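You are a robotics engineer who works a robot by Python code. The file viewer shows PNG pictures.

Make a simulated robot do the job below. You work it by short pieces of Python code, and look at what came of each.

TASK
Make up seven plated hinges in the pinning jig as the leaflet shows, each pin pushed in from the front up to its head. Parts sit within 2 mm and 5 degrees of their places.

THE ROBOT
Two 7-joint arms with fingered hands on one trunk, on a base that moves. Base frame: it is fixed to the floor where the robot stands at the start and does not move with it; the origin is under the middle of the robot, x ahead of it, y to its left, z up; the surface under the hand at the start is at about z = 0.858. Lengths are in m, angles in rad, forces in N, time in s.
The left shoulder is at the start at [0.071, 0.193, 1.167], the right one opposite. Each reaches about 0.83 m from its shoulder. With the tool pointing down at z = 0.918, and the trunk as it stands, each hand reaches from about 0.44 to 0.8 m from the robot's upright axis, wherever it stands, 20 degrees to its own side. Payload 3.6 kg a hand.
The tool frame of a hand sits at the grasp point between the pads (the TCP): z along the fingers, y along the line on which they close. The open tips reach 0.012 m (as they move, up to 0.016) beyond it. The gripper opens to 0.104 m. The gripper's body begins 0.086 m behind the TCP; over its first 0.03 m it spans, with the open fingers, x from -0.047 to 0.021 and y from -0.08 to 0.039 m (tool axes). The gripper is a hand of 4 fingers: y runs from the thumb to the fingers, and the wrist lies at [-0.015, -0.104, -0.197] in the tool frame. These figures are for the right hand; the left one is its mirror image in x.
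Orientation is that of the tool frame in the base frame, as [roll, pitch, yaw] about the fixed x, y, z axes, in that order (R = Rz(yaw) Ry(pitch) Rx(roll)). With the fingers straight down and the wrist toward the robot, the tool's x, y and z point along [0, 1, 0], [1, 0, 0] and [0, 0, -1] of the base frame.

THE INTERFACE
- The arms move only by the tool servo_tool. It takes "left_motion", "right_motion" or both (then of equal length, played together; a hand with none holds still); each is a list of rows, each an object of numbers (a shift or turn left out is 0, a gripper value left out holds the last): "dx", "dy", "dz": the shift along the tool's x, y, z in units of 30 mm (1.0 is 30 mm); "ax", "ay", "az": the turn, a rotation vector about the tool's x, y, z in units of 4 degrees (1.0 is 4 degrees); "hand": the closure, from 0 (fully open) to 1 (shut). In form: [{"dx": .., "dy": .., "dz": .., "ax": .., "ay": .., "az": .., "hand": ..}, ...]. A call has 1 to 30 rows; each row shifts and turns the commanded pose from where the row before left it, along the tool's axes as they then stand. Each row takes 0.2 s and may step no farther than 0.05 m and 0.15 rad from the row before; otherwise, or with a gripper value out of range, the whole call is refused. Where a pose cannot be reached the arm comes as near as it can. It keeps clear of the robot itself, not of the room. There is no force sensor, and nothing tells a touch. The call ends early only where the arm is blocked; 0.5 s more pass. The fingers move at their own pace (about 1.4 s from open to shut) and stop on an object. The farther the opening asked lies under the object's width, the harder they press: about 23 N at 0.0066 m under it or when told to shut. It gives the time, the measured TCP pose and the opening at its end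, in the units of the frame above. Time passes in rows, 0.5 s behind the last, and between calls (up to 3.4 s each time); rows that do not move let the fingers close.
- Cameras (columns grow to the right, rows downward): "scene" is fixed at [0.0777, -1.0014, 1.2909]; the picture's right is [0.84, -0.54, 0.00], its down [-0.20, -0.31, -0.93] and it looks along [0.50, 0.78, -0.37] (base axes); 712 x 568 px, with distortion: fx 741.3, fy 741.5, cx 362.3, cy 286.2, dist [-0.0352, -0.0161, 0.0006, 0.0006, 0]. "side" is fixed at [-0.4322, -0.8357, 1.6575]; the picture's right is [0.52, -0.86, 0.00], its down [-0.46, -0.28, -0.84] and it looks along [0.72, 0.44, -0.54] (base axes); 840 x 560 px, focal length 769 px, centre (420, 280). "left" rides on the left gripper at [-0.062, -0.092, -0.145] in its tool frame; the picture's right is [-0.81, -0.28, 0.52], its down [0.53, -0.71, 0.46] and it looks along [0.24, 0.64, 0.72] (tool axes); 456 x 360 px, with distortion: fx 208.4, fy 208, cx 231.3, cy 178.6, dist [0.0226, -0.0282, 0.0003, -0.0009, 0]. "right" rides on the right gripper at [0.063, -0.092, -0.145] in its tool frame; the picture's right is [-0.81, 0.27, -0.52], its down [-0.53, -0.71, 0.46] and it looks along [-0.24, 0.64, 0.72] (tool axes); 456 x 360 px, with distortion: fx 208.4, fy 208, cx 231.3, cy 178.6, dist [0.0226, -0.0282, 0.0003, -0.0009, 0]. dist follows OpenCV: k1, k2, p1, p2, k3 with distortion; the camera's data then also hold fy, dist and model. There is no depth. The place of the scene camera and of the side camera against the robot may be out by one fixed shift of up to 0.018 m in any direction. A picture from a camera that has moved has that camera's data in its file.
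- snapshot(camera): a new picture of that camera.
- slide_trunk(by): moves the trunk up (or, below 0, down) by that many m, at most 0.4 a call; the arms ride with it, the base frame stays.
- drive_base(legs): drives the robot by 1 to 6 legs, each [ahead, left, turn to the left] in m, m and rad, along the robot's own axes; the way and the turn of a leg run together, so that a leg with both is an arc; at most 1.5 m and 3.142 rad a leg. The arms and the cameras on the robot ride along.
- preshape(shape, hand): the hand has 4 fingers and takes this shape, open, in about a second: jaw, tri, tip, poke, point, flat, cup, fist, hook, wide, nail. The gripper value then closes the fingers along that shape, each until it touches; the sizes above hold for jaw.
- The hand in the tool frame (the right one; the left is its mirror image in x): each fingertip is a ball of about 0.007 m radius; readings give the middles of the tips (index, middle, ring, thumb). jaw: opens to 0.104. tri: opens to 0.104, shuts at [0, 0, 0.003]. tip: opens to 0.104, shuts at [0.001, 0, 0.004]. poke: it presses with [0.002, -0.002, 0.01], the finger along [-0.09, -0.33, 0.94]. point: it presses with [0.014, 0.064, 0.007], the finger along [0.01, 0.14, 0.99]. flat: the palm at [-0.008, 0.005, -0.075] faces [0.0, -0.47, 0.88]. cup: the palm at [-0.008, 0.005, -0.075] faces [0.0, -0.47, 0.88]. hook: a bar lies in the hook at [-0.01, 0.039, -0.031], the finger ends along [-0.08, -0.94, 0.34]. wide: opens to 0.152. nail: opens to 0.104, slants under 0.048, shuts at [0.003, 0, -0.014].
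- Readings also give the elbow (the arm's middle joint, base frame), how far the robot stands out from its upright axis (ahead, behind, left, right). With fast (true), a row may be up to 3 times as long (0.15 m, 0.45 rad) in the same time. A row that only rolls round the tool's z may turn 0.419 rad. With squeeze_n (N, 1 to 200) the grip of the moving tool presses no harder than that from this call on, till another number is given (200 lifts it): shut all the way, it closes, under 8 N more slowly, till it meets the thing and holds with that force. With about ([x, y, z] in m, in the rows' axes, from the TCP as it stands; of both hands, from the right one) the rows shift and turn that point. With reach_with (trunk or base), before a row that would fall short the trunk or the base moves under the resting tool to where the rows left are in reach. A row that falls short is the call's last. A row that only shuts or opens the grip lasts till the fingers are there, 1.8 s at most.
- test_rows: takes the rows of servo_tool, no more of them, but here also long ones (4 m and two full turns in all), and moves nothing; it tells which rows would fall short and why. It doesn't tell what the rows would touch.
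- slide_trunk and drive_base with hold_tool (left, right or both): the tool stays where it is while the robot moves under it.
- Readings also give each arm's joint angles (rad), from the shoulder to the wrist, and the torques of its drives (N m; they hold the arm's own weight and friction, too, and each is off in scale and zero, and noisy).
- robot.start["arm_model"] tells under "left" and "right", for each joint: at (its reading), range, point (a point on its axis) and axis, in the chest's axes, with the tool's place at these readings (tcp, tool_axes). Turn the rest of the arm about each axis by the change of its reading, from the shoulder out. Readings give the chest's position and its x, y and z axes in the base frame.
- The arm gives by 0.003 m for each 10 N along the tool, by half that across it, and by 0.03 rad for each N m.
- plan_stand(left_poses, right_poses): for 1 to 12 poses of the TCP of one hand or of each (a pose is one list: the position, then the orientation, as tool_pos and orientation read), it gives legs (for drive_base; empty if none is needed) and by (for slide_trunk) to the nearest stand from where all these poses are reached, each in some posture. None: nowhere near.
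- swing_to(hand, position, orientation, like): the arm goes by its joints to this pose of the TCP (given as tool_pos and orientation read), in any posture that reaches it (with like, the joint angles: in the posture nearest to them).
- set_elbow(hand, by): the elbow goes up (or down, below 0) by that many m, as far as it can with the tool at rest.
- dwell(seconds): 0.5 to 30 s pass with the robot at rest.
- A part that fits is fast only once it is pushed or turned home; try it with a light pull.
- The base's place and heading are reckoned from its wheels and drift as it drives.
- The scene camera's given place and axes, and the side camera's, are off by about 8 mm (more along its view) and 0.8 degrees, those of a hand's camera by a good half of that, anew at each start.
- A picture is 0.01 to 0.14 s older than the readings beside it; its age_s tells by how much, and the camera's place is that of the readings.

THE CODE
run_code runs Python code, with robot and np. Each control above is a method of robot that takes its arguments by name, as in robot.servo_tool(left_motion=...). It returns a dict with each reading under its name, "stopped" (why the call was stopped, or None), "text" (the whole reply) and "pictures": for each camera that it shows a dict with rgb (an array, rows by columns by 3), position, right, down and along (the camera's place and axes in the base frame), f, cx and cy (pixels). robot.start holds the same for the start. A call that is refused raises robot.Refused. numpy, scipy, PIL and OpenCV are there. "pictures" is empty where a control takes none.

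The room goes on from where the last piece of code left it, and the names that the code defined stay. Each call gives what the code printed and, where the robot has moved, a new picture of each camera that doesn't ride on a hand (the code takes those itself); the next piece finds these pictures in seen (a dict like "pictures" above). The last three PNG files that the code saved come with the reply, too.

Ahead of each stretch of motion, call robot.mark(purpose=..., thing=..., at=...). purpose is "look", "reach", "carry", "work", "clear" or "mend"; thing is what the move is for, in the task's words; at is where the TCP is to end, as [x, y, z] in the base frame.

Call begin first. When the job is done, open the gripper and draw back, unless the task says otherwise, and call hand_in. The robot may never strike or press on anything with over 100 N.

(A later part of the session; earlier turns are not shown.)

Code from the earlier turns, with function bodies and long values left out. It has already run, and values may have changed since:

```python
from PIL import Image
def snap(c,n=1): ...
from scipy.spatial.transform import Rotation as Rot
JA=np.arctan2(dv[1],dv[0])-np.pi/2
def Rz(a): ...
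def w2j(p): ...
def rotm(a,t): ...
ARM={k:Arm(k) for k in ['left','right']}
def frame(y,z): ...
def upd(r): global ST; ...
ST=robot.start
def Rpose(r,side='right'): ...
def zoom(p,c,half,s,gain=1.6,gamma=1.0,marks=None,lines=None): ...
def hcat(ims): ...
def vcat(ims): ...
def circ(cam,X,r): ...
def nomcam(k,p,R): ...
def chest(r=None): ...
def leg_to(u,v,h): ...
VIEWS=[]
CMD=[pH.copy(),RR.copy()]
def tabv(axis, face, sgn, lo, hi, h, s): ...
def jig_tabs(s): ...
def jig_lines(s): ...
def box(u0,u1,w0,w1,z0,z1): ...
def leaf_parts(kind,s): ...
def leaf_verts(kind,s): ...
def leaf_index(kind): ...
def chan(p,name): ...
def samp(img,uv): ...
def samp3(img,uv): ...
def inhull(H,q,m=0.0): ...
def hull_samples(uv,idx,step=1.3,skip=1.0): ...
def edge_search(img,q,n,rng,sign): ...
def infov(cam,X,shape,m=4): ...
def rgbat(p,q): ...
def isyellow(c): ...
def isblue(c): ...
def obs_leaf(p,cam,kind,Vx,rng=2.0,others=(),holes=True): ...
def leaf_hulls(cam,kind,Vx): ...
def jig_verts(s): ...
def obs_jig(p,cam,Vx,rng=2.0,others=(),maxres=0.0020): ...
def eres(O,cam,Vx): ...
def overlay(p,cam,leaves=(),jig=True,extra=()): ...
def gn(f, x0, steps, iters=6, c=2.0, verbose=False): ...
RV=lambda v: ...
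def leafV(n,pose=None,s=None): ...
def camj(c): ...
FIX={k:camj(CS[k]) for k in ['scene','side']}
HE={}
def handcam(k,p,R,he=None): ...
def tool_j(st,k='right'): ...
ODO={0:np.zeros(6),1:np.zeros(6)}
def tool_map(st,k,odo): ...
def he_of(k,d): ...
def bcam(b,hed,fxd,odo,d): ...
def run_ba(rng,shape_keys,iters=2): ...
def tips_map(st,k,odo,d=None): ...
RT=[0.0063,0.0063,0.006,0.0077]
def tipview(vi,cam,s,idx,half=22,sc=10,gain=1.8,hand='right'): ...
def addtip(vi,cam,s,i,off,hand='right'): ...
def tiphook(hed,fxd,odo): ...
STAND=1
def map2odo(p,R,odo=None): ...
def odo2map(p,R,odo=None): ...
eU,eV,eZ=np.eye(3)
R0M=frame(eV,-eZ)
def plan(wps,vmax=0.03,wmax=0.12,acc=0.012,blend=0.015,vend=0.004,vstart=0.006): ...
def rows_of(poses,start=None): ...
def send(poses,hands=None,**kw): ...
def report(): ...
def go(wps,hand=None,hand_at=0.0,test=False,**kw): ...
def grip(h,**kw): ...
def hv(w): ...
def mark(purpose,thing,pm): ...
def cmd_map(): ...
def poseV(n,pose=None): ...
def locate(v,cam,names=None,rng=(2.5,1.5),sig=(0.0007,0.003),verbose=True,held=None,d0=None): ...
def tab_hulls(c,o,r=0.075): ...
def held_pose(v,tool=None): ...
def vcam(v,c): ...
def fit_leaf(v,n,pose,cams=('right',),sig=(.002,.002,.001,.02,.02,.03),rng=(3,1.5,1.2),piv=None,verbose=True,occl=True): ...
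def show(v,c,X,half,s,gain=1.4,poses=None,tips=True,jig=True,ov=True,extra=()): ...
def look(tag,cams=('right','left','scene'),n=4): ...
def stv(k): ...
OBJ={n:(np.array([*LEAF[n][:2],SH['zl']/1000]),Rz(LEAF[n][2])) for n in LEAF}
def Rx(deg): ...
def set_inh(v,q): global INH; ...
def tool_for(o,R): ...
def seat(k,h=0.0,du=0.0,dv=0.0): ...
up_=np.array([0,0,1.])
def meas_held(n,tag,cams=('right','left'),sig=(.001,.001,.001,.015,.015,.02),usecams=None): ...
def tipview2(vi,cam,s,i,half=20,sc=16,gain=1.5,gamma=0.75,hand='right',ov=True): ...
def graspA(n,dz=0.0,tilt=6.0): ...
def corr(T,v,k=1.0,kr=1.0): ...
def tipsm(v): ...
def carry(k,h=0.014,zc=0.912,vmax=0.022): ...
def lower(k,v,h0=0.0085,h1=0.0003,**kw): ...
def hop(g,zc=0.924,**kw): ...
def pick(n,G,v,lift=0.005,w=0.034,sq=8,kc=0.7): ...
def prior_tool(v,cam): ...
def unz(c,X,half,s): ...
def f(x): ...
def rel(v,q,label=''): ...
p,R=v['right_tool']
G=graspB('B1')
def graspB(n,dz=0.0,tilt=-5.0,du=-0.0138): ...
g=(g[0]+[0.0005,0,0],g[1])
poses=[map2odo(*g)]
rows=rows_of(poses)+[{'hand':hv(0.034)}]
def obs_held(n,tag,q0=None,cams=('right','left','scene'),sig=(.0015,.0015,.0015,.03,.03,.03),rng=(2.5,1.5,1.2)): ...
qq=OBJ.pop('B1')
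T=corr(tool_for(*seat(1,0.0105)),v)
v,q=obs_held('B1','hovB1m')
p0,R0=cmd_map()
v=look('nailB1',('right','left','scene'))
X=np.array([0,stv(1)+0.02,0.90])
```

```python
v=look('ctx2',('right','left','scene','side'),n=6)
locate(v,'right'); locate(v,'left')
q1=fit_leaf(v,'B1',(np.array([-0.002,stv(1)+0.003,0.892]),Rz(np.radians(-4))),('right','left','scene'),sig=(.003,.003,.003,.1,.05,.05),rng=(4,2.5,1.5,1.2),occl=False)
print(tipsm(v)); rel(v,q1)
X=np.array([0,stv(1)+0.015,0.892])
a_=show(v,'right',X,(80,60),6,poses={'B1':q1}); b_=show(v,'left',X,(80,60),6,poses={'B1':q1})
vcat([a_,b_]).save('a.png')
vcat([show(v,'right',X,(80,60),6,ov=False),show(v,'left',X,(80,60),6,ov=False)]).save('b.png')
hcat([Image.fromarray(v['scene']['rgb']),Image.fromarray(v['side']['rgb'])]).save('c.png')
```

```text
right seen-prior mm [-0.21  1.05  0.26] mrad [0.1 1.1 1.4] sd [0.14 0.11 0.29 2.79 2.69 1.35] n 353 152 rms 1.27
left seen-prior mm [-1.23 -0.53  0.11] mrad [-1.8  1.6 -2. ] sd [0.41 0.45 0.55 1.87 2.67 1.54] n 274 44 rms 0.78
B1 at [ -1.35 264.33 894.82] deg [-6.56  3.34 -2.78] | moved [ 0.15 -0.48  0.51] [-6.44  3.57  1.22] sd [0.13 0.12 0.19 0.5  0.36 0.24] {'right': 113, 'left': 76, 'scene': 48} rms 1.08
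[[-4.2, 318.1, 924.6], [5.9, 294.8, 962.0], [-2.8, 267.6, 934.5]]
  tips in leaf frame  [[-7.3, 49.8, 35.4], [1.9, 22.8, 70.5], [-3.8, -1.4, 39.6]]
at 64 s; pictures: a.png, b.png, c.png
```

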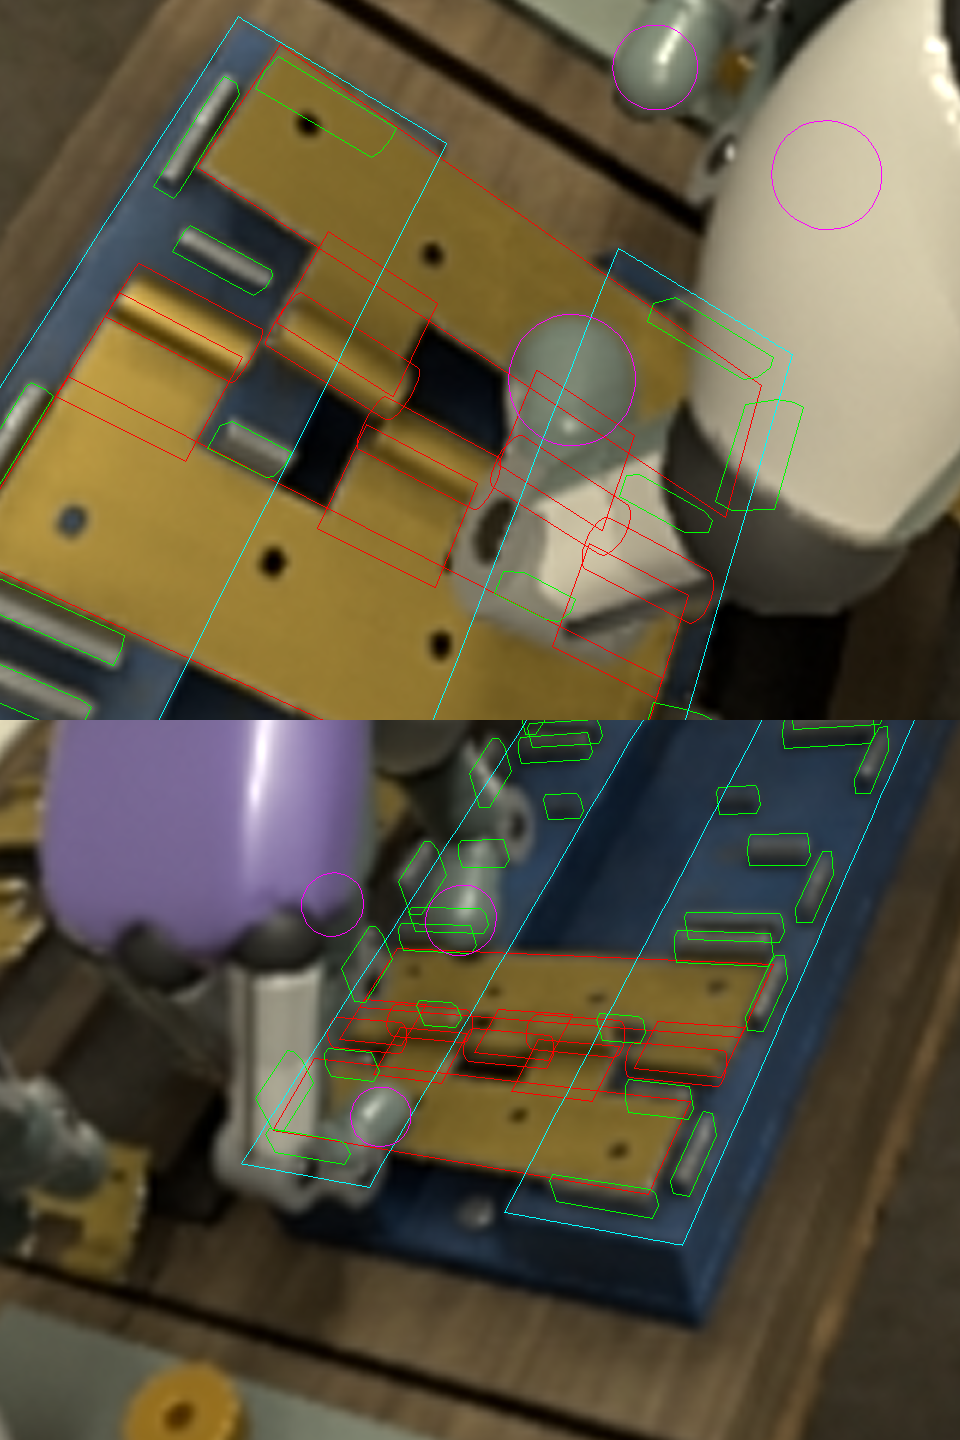

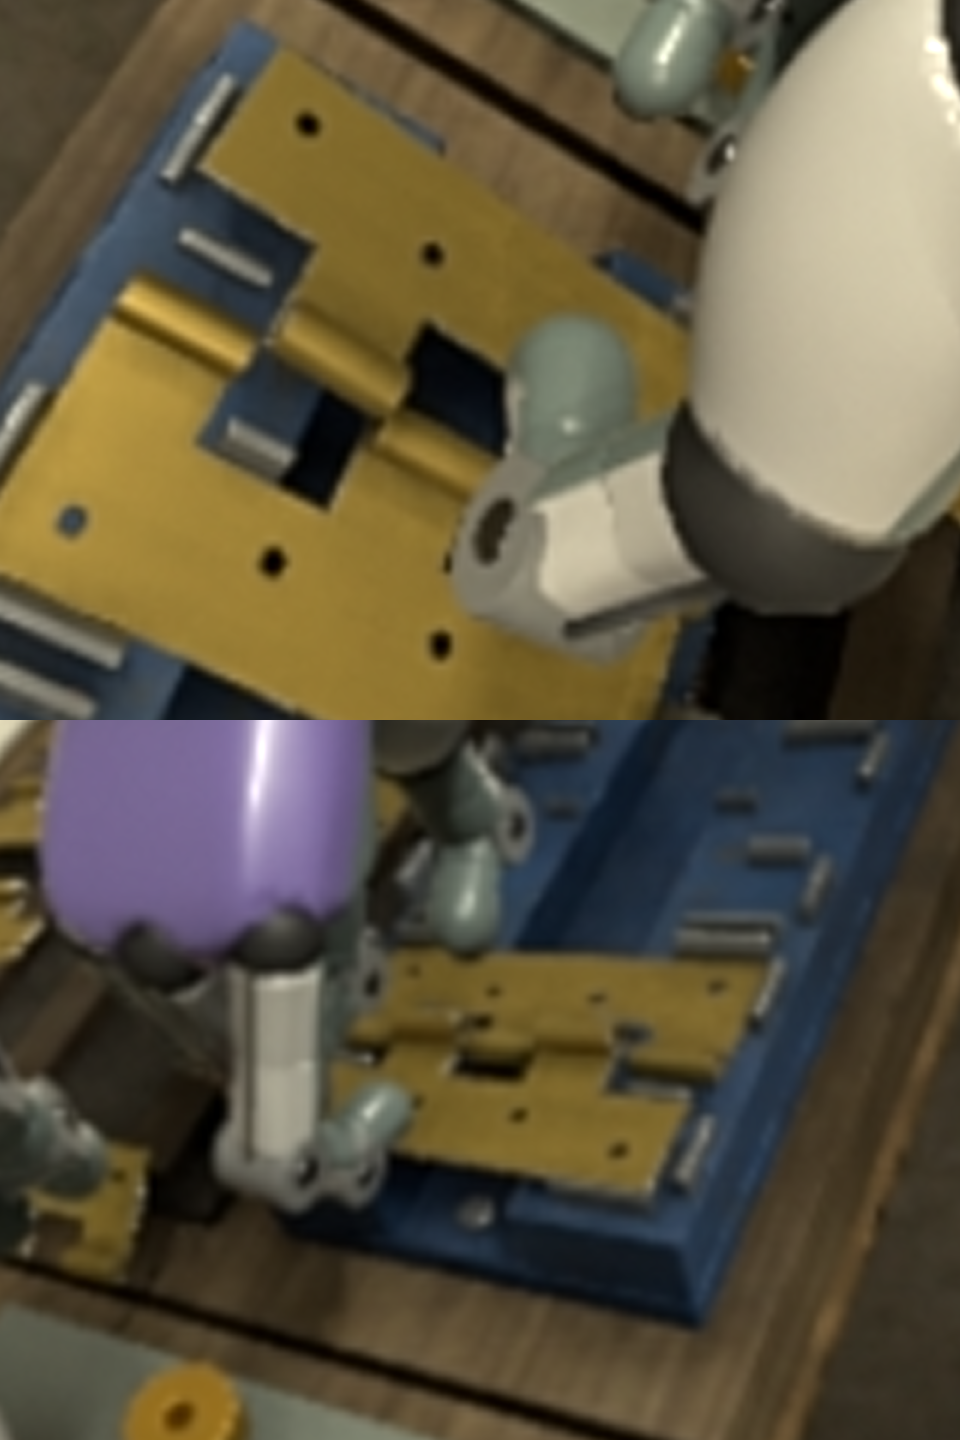

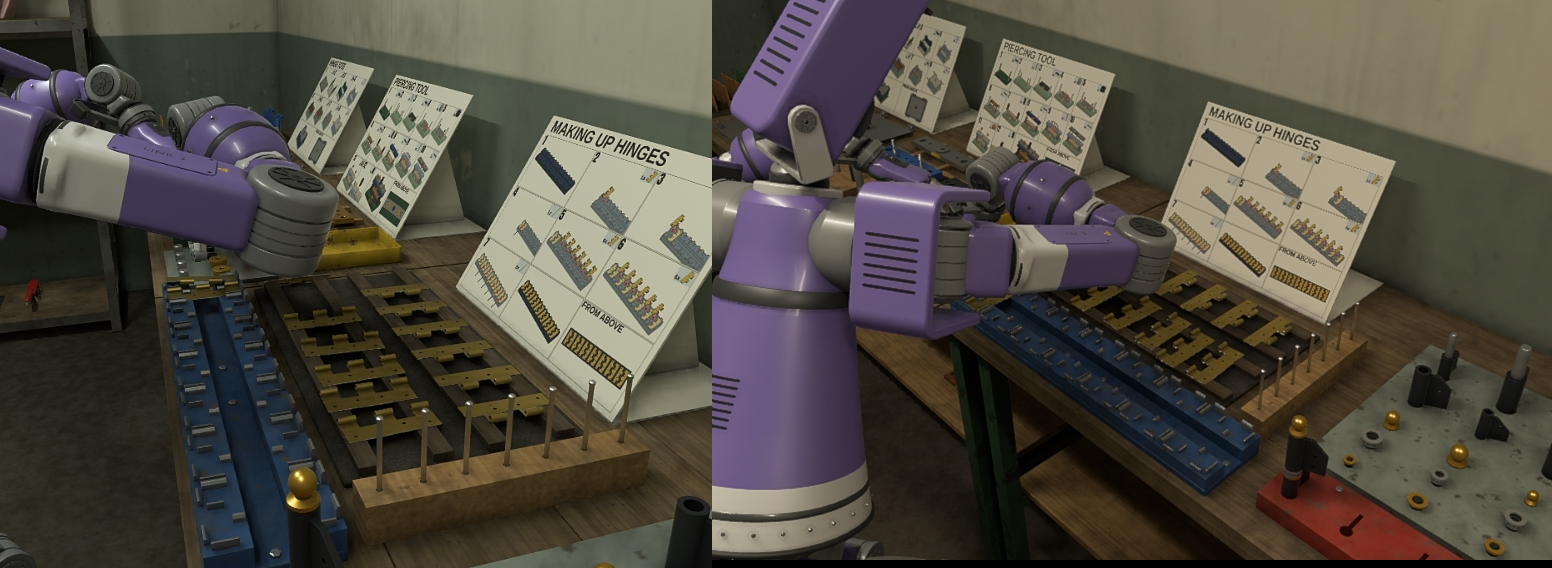

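```python
src='''
R0L=frame(-eV,-eZ); RDOWN={'right':R0M,'left':R0L}
def rpose(side,st=None):
    st=st or ST; return np.array(st[side+'_tool_pos'],float),Rot.from_euler('xyz',st[side+'_orientation']).as_matrix()
def cm(side): return odo2map(*CM[side])
def cmd_map(): return cm('right')
def planS(side,wps,**kw):
    global CMD
    keep=CMD; CMD=CM[side]
    try: return plan([map2odo(*w) for w in wps],**kw)
    finally: CMD=keep
def rep(side):
    p,R=rpose(side); c=CM[side]; e=(p-c[0])@Rz(JA); a=Rot.from_matrix(R@c[1].T).as_rotvec()@Rz(JA); pm,Rm=odo2map(p,R)
    print(side,'t %.1f tcp %s meas-cmd mm %s mrad %s width %.1f elbow %s'%(ST['time_s'],np.round(pm*1000,1),np.round(e*1000,1),np.round(a*1000,1),ST[side+'_grip_width']*1000,np.round(w2j(ST[side+'_elbow']),2)))
    print('   q',np.round(ST[side+'_joint angles'],2).tolist(),'tips',(np.array(ST[side+'_fingertips'])[[0,1,3]]*1000).round(1).tolist())
def track(side,wps,hand=None,hand_at=0.0,wait=0,**kw):
    poses,seg=planS(side,wps,**kw) if wps else ([],np.zeros(0)); poses=[tuple(CM[side])]*wait+poses; H={}
    if hand is not None:
        for h,t in (hand if isinstance(hand,list) else [(hand,hand_at)]):
            H[min(wait+int(np.searchsorted(seg,t)),len(poses)-1) if t>=0 else 0]=h
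    return side,poses,H
def play(*tracks,test=False,**kw):
    n=max(len(t[1]) for t in tracks); rows={}; P={}
    for side,poses,H in tracks:
        P[side]=poses+[poses[-1]]*(n-len(poses)); rows[side]=rows_of(P[side],tuple(CM[side]))
        for i,h in H.items(): rows[side][i]['hand']=float(h)
    if test:
        k=int(np.ceil(n/30)); r=robot.test_rows(**{s+'_motion':rows_of(P[s][k-1::k][:29]+P[s][-1:],tuple(CM[s])) for s in P}); print(n,'rows:',r['text'].split(chr(10))[0]); return r
    for a in range(0,n,30):
        r=upd(robot.servo_tool(**{s+'_motion':rows[s][a:a+30] for s in rows},**kw))
        for s in rows:
            last=P[s][min(a+30,n)-1]; CM[s][0],CM[s][1]=last[0].copy(),last[1].copy()
        if r.get('stopped'):
            print(r['text'])
            for s in rows: CM[s][0],CM[s][1]=rpose(s)
            break
    for s in rows: rep(s)
    return r
def mv(side,wps,test=False,squeeze_n=None,**kw):
    return play(track(side,wps,**kw),test=test,**({} if squeeze_n is None else {'squeeze_n':squeeze_n}))
def gr(side,h,**kw):
    r=upd(robot.servo_tool(**{side+'_motion':[{'hand':float(h)}]},**kw)); rep(side); return r
def look(tag,cams=('right','left','scene'),n=4):
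    v={'tag':tag,'stand':STAND,'cmd':cm('right'),'cmds':{s:cm(s) for s in CM},'st':{k:x for k,x in ST.items() if k not in('pictures','text')}}
    for c in cams: v[c]=snap(c,n)
    VIEWS.append(v); return v
def prior_tool(v,cam):
    if 'cmds' in v: return v['cmds'][cam]
    if cam=='right' and 'cmd' in v: return v['cmd']
    return tool_map(v['st'],cam,ODO[v.get('stand',STAND)])
def toolv(v,side): return v.get(side+'_tool') or prior_tool(v,side)
def vcam(v,c):
    if c in FIX: return FIX[c]
    return v.get(c+'_cam') or handcam(c,*prior_tool(v,c))
def held_pose(v,tool=None):
    p,R=tool or toolv(v,HS); return p+R@INH[0],R@INH[1]
def set_inh(v,q):
    global INH
    p,R=toolv(v,HS); INH=(R.T@(q[0]-p),R.T@q[1])
def tipsm(v,side=None):
    side=side or HS; p,R=toolv(v,side); return np.round((np.array(v['st'][side+'_fingertips'])[[0,1,3]]@R.T+p)*1000,1).tolist()
def corr(T,v,k=1.0,kr=1.0,side=None):
    side=side or HS; p,R=toolv(v,side); pc,Rc=prior_tool(v,side)
    return T[0]-k*(p-pc),RV(-kr*Rot.from_matrix(R@Rc.T).as_rotvec())@T[1]
def show(v,c,X,half,s,gain=1.4,poses=None,tips=True,jig=True,ov=True,extra=()):
    cc=vcam(v,c); L=[]
    if ov:
        ps={n:OBJ[n] for n in OBJ if np.linalg.norm(OBJ[n][0]-X)<0.12}; ps.update(poses or {})
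        L=overlay(v[c],cc,[(n[0],poseV(n,q)) for n,q in ps.items()],jig=jig)
        if tips:
            for sd in ('right','left'):
                p,R=toolv(v,sd); T=np.array(v['st'][sd+'_fingertips'])@R.T+p
                L+=[(circ(cc,T[i],RT[i]),(255,0,255)) for i in (0,1,3) if infov(cc,T[i],v[c]['rgb'].shape)]
    return zoom(v[c],cc.proj(np.array(X,float)),half,s,gain,lines=L+list(extra))
def graspBL(q,dz=0.0,tilt=-6.0,dw=0.0):
    o,R=q; return o+R@np.array([0.0,0.0168+dw,0.0046+dz]),R@Rx(tilt)@R0L
def inhand():
    print('  in hand',np.round(INH[0]*1000,2),np.round(np.degrees(Rot.from_matrix(INH[1]@RDOWN[HS]).as_rotvec()),2))
'''
open('lib3.py','w').write(src)
print(Rpose(ST)[0],RT)
CM={'right':CMD,'left':list(map2odo(*v['left_tool']))}; HS='left'
exec(src)
print(np.allclose(rpose('right')[1],Rpose(ST)[1]))
pl,Rl=cm('left'); print(pl,np.degrees(Rot.from_matrix(Rl@R0L.T).as_rotvec())); rep('left'); rep('right')
G=graspBL(q1); print(G[0],np.degrees(Rot.from_matrix(G[1]@R0L.T).as_rotvec()))
pr,Rr_=cm('right')
tR=track('right',[(pr+[0,-0.02,0.04],Rr_),(np.array([0.02,0.135,0.965]),R0M)],vmax=0.035)
tL=track('left',[(G[0]+[0,0.02,0.05],G[1]),(G[0]+[0,0,0.014],G[1])],wait=3)
play(tR,tL,test=True)
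print(robot.test_rows(left_motion=rows_of(tL[1],tuple(CM['left'])))['text'][:600])
```

```text
[0.4186 0.0146 0.9149] [0.0063, 0.0063, 0.006, 0.0077]
True
[-0.03096171  0.42204719  0.97054504] [-11.36494269   5.23976263  47.56654908]
left t 63.7 tcp [-29.7 422.6 970.4] meas-cmd mm [ 1.2  0.5 -0.1] mrad [ 1.8 -1.6  2. ] width 103.7 elbow [-0.37  0.62  1.07]
   q [1.54, 0.88, -0.96, 1.94, 1.72, -1.15, -0.32] tips [[-5.7, 58.1, 3.4], [10.7, 59.3, 4.0], [-0.6, -59.6, 1.9]]
right t 63.7 tcp [ -1.2 289.7 914.9] meas-cmd mm [ 0.8  0.  -0.1] mrad [-0.1 -2.7 -0.4] width 36.5 elbow [ 0.07 -0.06  1.07]
   q [1.62, 0.75, -1.21, 2.17, 1.2, -1.34, 0.28] tips [[2.0, 25.3, -13.9], [-8.1, -4.1, -46.7], [0.6, -26.1, -14.9]]
[-0.00031815  0.28151624  0.89744403] [-12.55368787   3.49082697  -2.60411677]
14 rows: every row is in reach
every row is in reach
left fingertips at the last pose, as now bent (base frame): [[0.396, -0.047, 0.921], [0.412, -0.053, 0.919], [0.428, -0.058, 0.922], [0.435, 0.061, 0.896]]
at 64 s; pictures: scene, side
```

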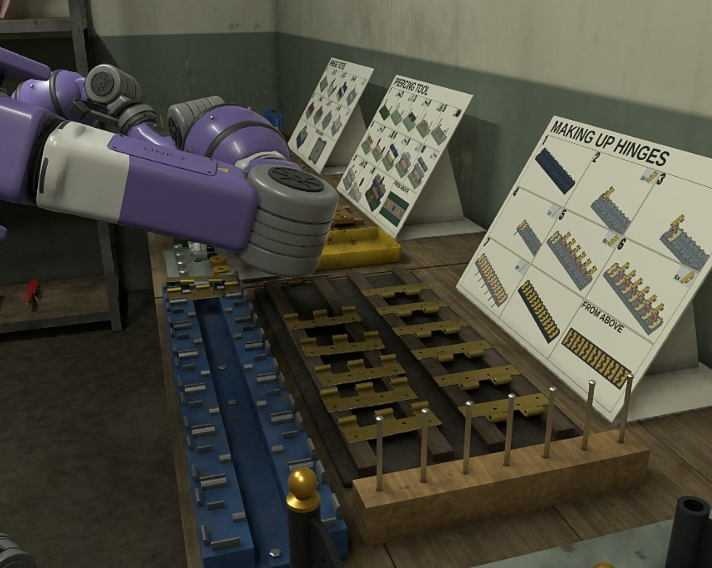

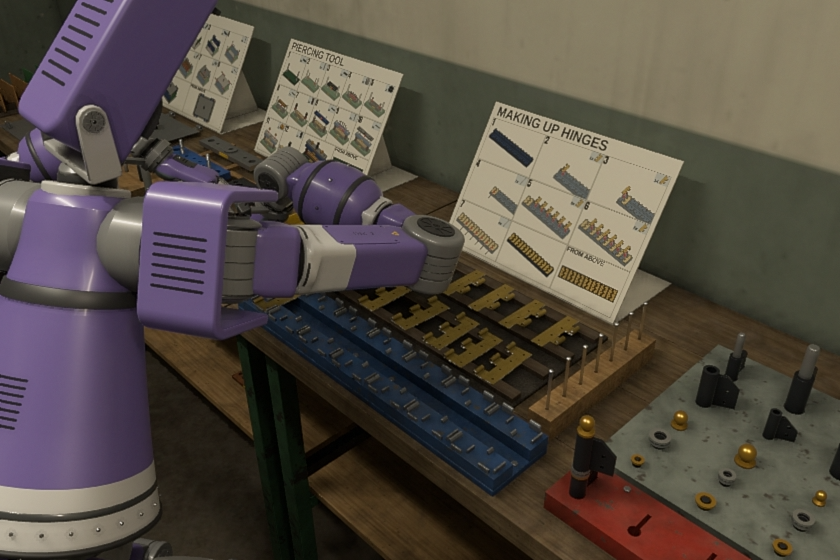

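```python
qL=np.array(ST['left_joint angles']); pw,Rw=map2odo(*G)
q2,e,m,el=ARM['left'].ik(pw,Rw,qL,chest(),it=80); print(np.round(q2,2),e,m,np.round(w2j(el),2))
mark('mend','two-knuckle leaf lying on the stops of station 1',G[0])
upd(robot.preshape(shape='tri',hand='left'))
tR=track('right',[(pr+[0,-0.015,0.03],Rr_),(np.array([0.035,0.12,0.945]),R0M)],vmax=0.035)
tL=track('left',[(G[0]+[0,0.02,0.05],G[1]),(G[0]+[0,0,0.014],G[1])],wait=2,hand=hv(0.050),hand_at=0.2,vmax=0.03)
play(tR,tL)
v=look('preB1L',('right','left','scene'),n=5); locate(v,'right'); locate(v,'left')
q1b=fit_leaf(v,'B1',q1,('left','right'),sig=(.001,.001,.001,.02,.02,.02),occl=False); print(tipsm(v)); rel(v,q1b)
X=np.array([0,stv(1)+0.015,0.897])
vcat([show(v,'left',X,(90,65),5.5,poses={'B1':q1b}),show(v,'right',X,(55,40),9,poses={'B1':q1b})]).save('a.png')
vcat([show(v,'left',X,(90,65),5.5,ov=False),show(v,'right',X,(55,40),9,ov=False)]).save('b.png')
```

```text
[ 1.6   0.38 -1.21  1.52  1.92 -1.35 -1.12] 1.3051023703917497e-05 0.6541934071534903 [-0.23  0.54  1.04]
right t 67.7 tcp [ 33.5 121.1 944.9] meas-cmd mm [-1.5  1.1 -0.1] mrad [-3.7  0.3  2.5] width 36.7 elbow [-0.04 -0.26  1.16]
   q [1.4, 1.55, -1.0, 2.37, 1.67, -0.89, -0.3] tips [[2.0, 25.3, -13.9], [-8.1, -4.1, -46.7], [0.6, -26.1, -14.9]]
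left t 67.7 tcp [  1.4 279.5 909.4] meas-cmd mm [ 1.7 -2.  -2. ] mrad [ 1.8 -3.2  1.8] width 49.5 elbow [-0.23  0.53  1.03]
   q [1.54, 0.35, -1.1, 1.53, 1.85, -1.43, -1.07] tips [[-9.6, 32.1, 4.8], [9.3, 31.7, 3.6], [0.4, -32.2, 2.2]]
right seen-prior mm [-1.26 -0.09 -0.07] mrad [-0.8  1.8  2.7] sd [0.09 0.12 0.16 1.41 0.93 0.5 ] n 689 431 rms 0.97
left seen-prior mm [ 1.29 -0.5  -1.42] mrad [ 6.5 -1.3  0.6] sd [0.19 0.31 0.4  2.02 2.54 1.42] n 299 54 rms 0.87
B1 at [ -1.74 264.09 894.44] deg [-5.24  3.63 -2.8 ] | moved [-0.37 -0.19  0.07] [ 1.32  0.25 -0.07] sd [0.11 0.15 0.16 0.52 0.26 0.25] {'left': 115, 'right': 61} rms 1.06
[[-10.1, 249.2, 912.7], [8.8, 248.8, 912.7], [2.5, 312.0, 901.0]]
  tips in leaf frame  [[-8.7, -16.9, 16.3], [10.2, -16.4, 17.5], [1.4, 47.2, 11.1]]
at 68 s; pictures: scene, side, a.png, b.png
```

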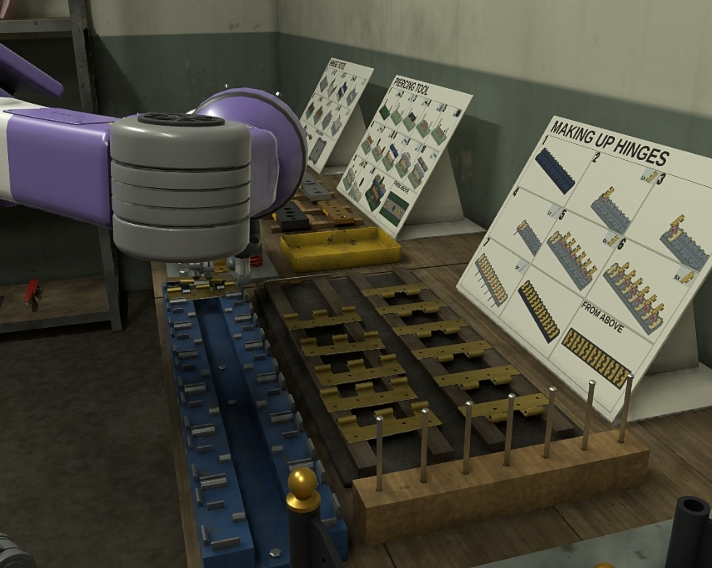

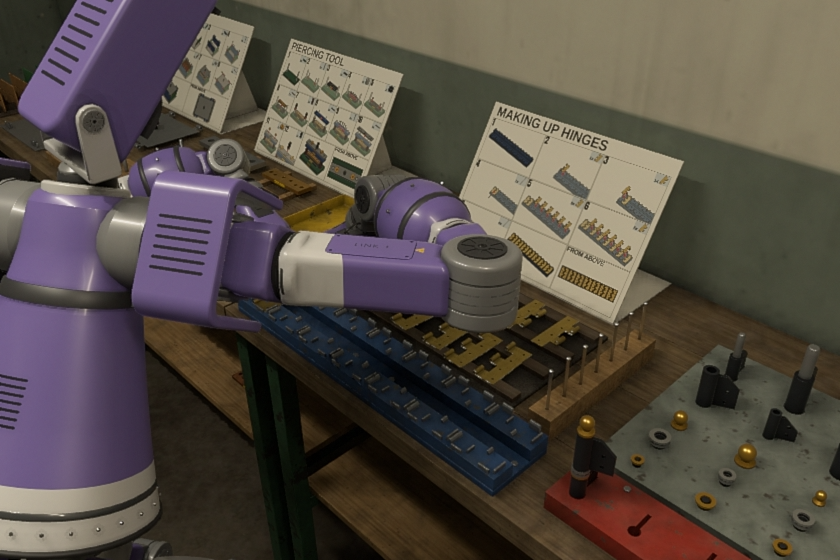

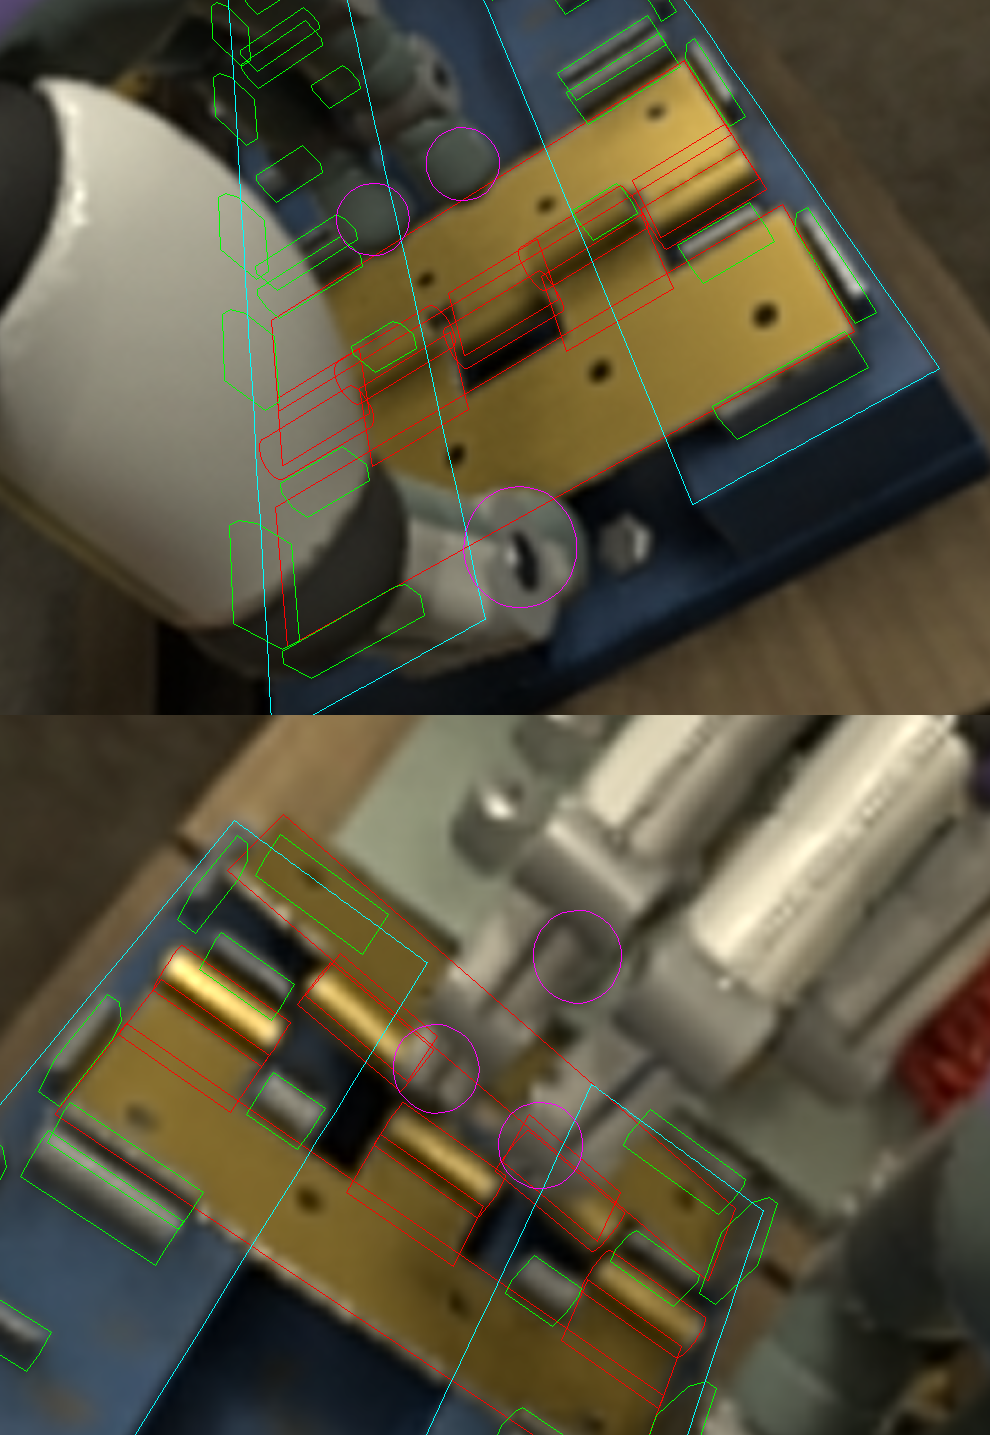

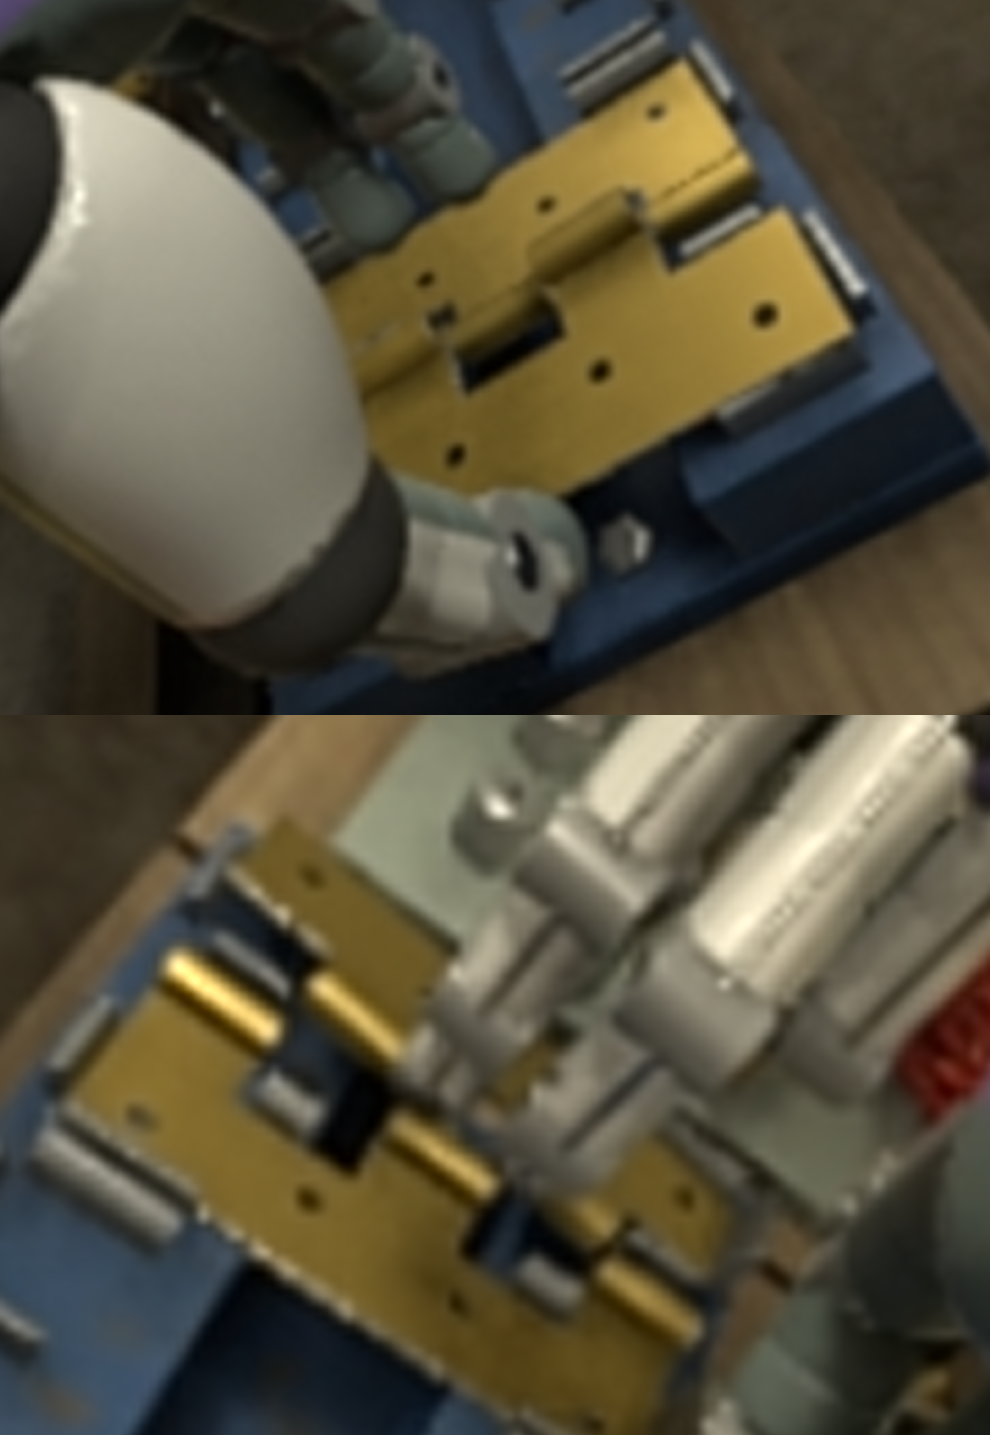

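```python
def tipz(v,cam,side,idx,half,s,gain=2.2,gamma=0.8,ov=True):
    p,R=toolv(v,side); T=np.array(v['st'][side+'_fingertips'])@R.T+p; c=vcam(v,cam)
    L=[(circ(c,T[i],RT[i]),(255,0,255)) for i in (0,1,3)] if ov else []
    return zoom(v[cam],c.proj(T[idx].mean(0)),half,s,gain,gamma,lines=L)
vcat([hcat([tipz(v,'left','left',[0,1],(24,20),16,ov=o) for o in (True,False)]),hcat([tipz(v,'right','left',[0,1],(20,17),19,gain=1.3,ov=o) for o in (True,False)])]).save('a.png')
hcat([tipz(v,'scene','left',[0,1,3],(24,20),16,ov=o) for o in (True,False)]).save('b.png')
print(HE)
```

```text
{'left': (array([-0.06608372, -0.08843574, -0.14156724]), array([[-0.80833936, -0.28191602,  0.51682766],
       [ 0.53693305, -0.71306131,  0.45082864],
       [ 0.24143399,  0.64192439,  0.72776556]])), 'right': (array([ 0.06033538, -0.09414198, -0.14397467]), array([[-0.80991998,  0.27052107, -0.52043056],
       [-0.53038217, -0.71664739,  0.45289212],
       [-0.25044834,  0.64283347,  0.72390659]]))}
at 68 s; pictures: a.png, b.png
```

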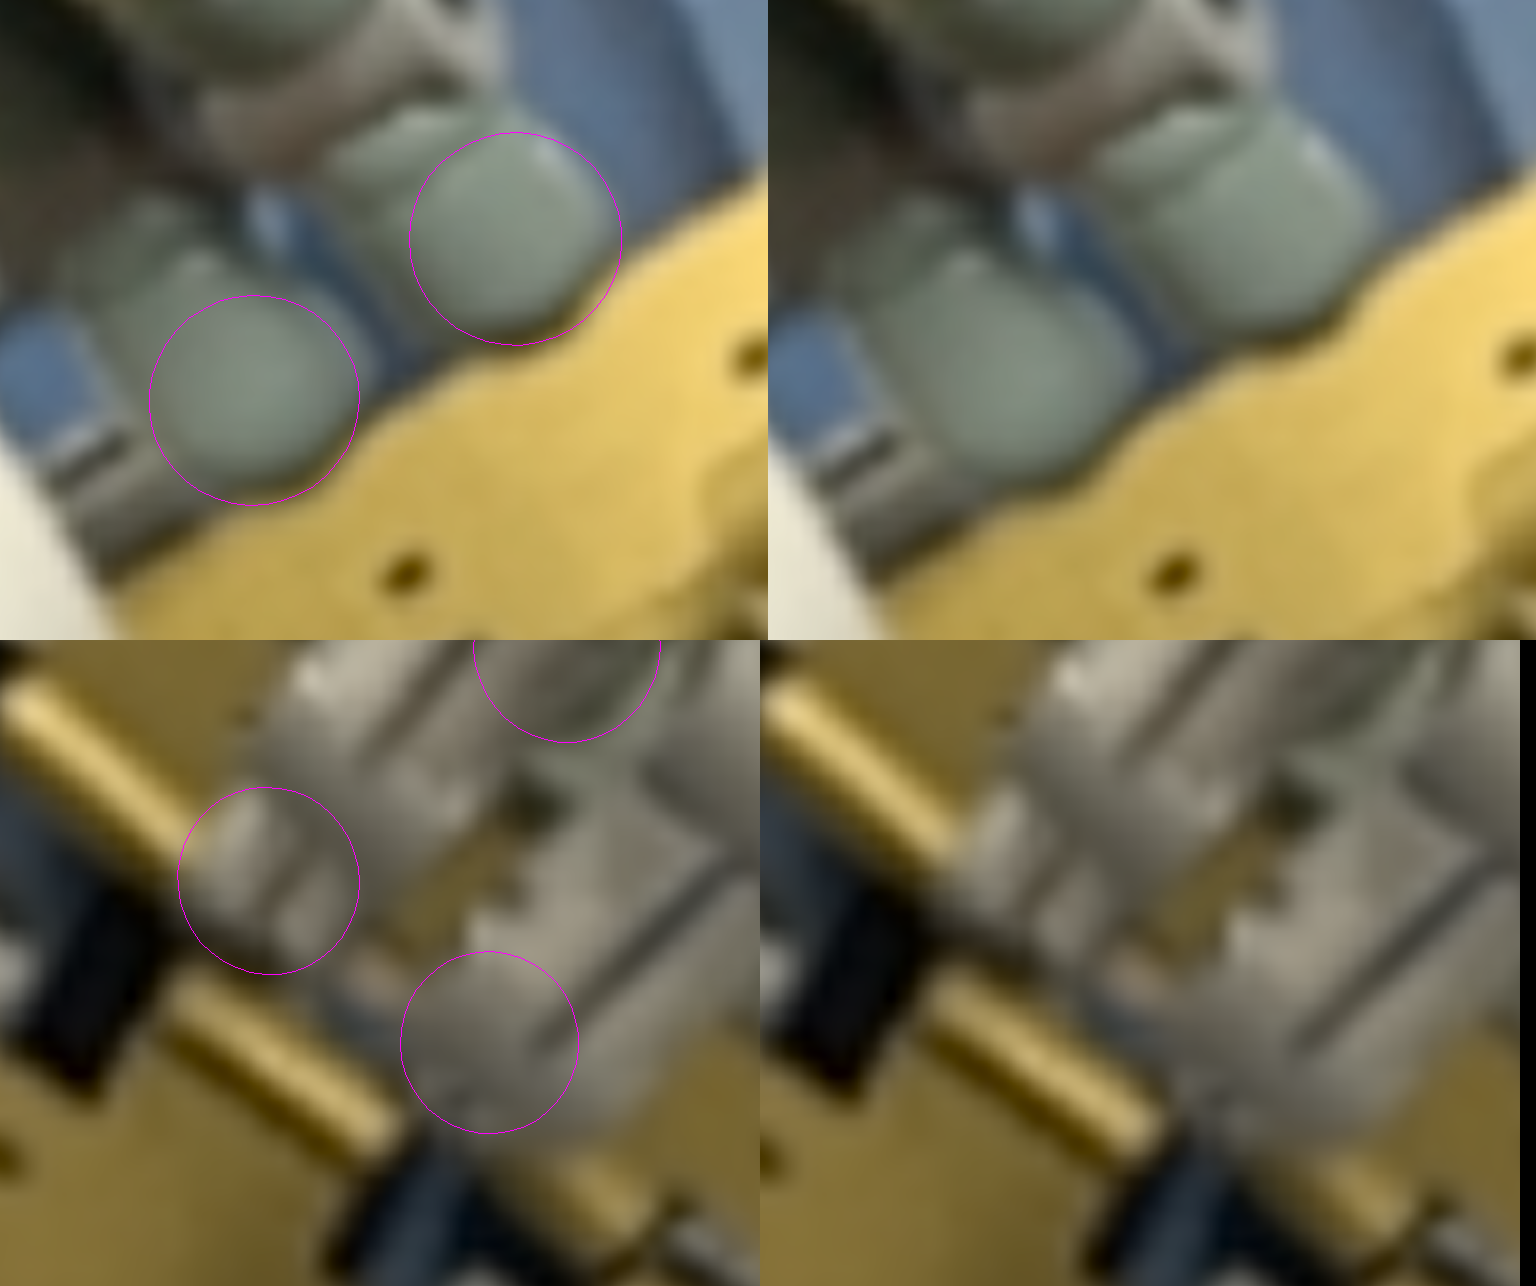

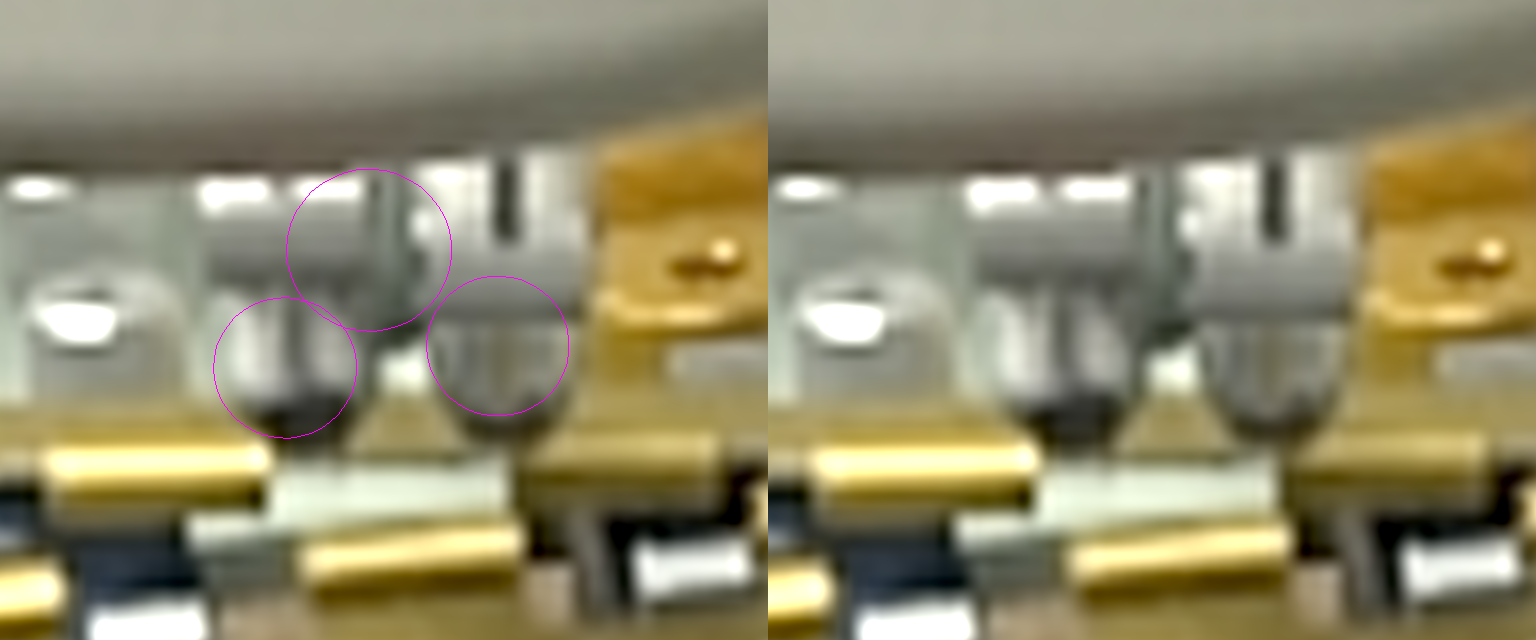

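```python
G=graspBL(q1b,dz=0.0004); g=corr(G,v,0.9,0.5)
mv('left',[g],vmax=0.008)
gr('left',hv(0.034),squeeze_n=8)
v=look('gripB1L',('right','left','scene'),n=5); locate(v,'right',verbose=False); locate(v,'left')
q2=fit_leaf(v,'B1',q1b,('left','right'),sig=(.002,.002,.002,.05,.03,.03),occl=False); print(tipsm(v)); rel(v,q2); set_inh(v,q2); inhand()
def two(v,X,poses,h1=(90,65),h2=(55,40),cams=('left','right')):
    vcat([show(v,cams[0],X,h1,495/h1[0],poses=poses),show(v,cams[1],X,h2,495/h2[0],poses=poses)]).save('a.png')
two(v,X,{'B1':q2})
hcat([tipz(v,'scene','left',[0,1,3],(24,20),16,ov=o) for o in (True,False)]).save('b.png')
```

```text
left t 68.5 tcp [ -0.2 282.5 895. ] meas-cmd mm [ 1.6  0.8 -4.1] mrad [ 1.3 -3.2  2.3] width 49.5 elbow [-0.23  0.53  1.02]
   q [1.53, 0.35, -1.12, 1.53, 1.83, -1.43, -1.08] tips [[-9.6, 32.1, 4.8], [9.3, 31.7, 3.6], [0.4, -32.2, 2.2]]
left t 69.8 tcp [ -0.2 282.3 895.3] meas-cmd mm [ 1.6  0.6 -3.8] mrad [ 1.3 -3.2  2.3] width 37.9 elbow [-0.23  0.53  1.02]
   q [1.53, 0.35, -1.12, 1.53, 1.83, -1.43, -1.08] tips [[-9.0, 25.7, 3.2], [8.8, 25.6, 4.5], [-0.4, -26.6, 3.2]]
left seen-prior mm [ 0.46  0.51 -1.52] mrad [ 5.2 -0.8  1.8] sd [0.19 0.36 0.43 1.98 2.72 1.49] n 280 21 rms 0.73
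B1 at [ -1.89 264.41 894.59] deg [-5.34  3.79 -3.38] | moved [0.05 0.31 0.11] [-0.12  0.14 -0.58] sd [0.12 0.18 0.19 0.56 0.3  0.29] {'left': 111, 'right': 45} rms 1.02
[[-11.5, 256.9, 900.0], [6.2, 255.8, 897.6], [-1.0, 307.7, 889.3]]
  tips in leaf frame  [[-9.4, -8.5, 4.0], [8.4, -8.4, 2.8], [-1.5, 43.6, -1.3]]
  in hand [ 0.54 16.88  6.4 ] [ 5.81 -0.23  0.65]
at 70 s; pictures: scene, side, a.png, b.png
```

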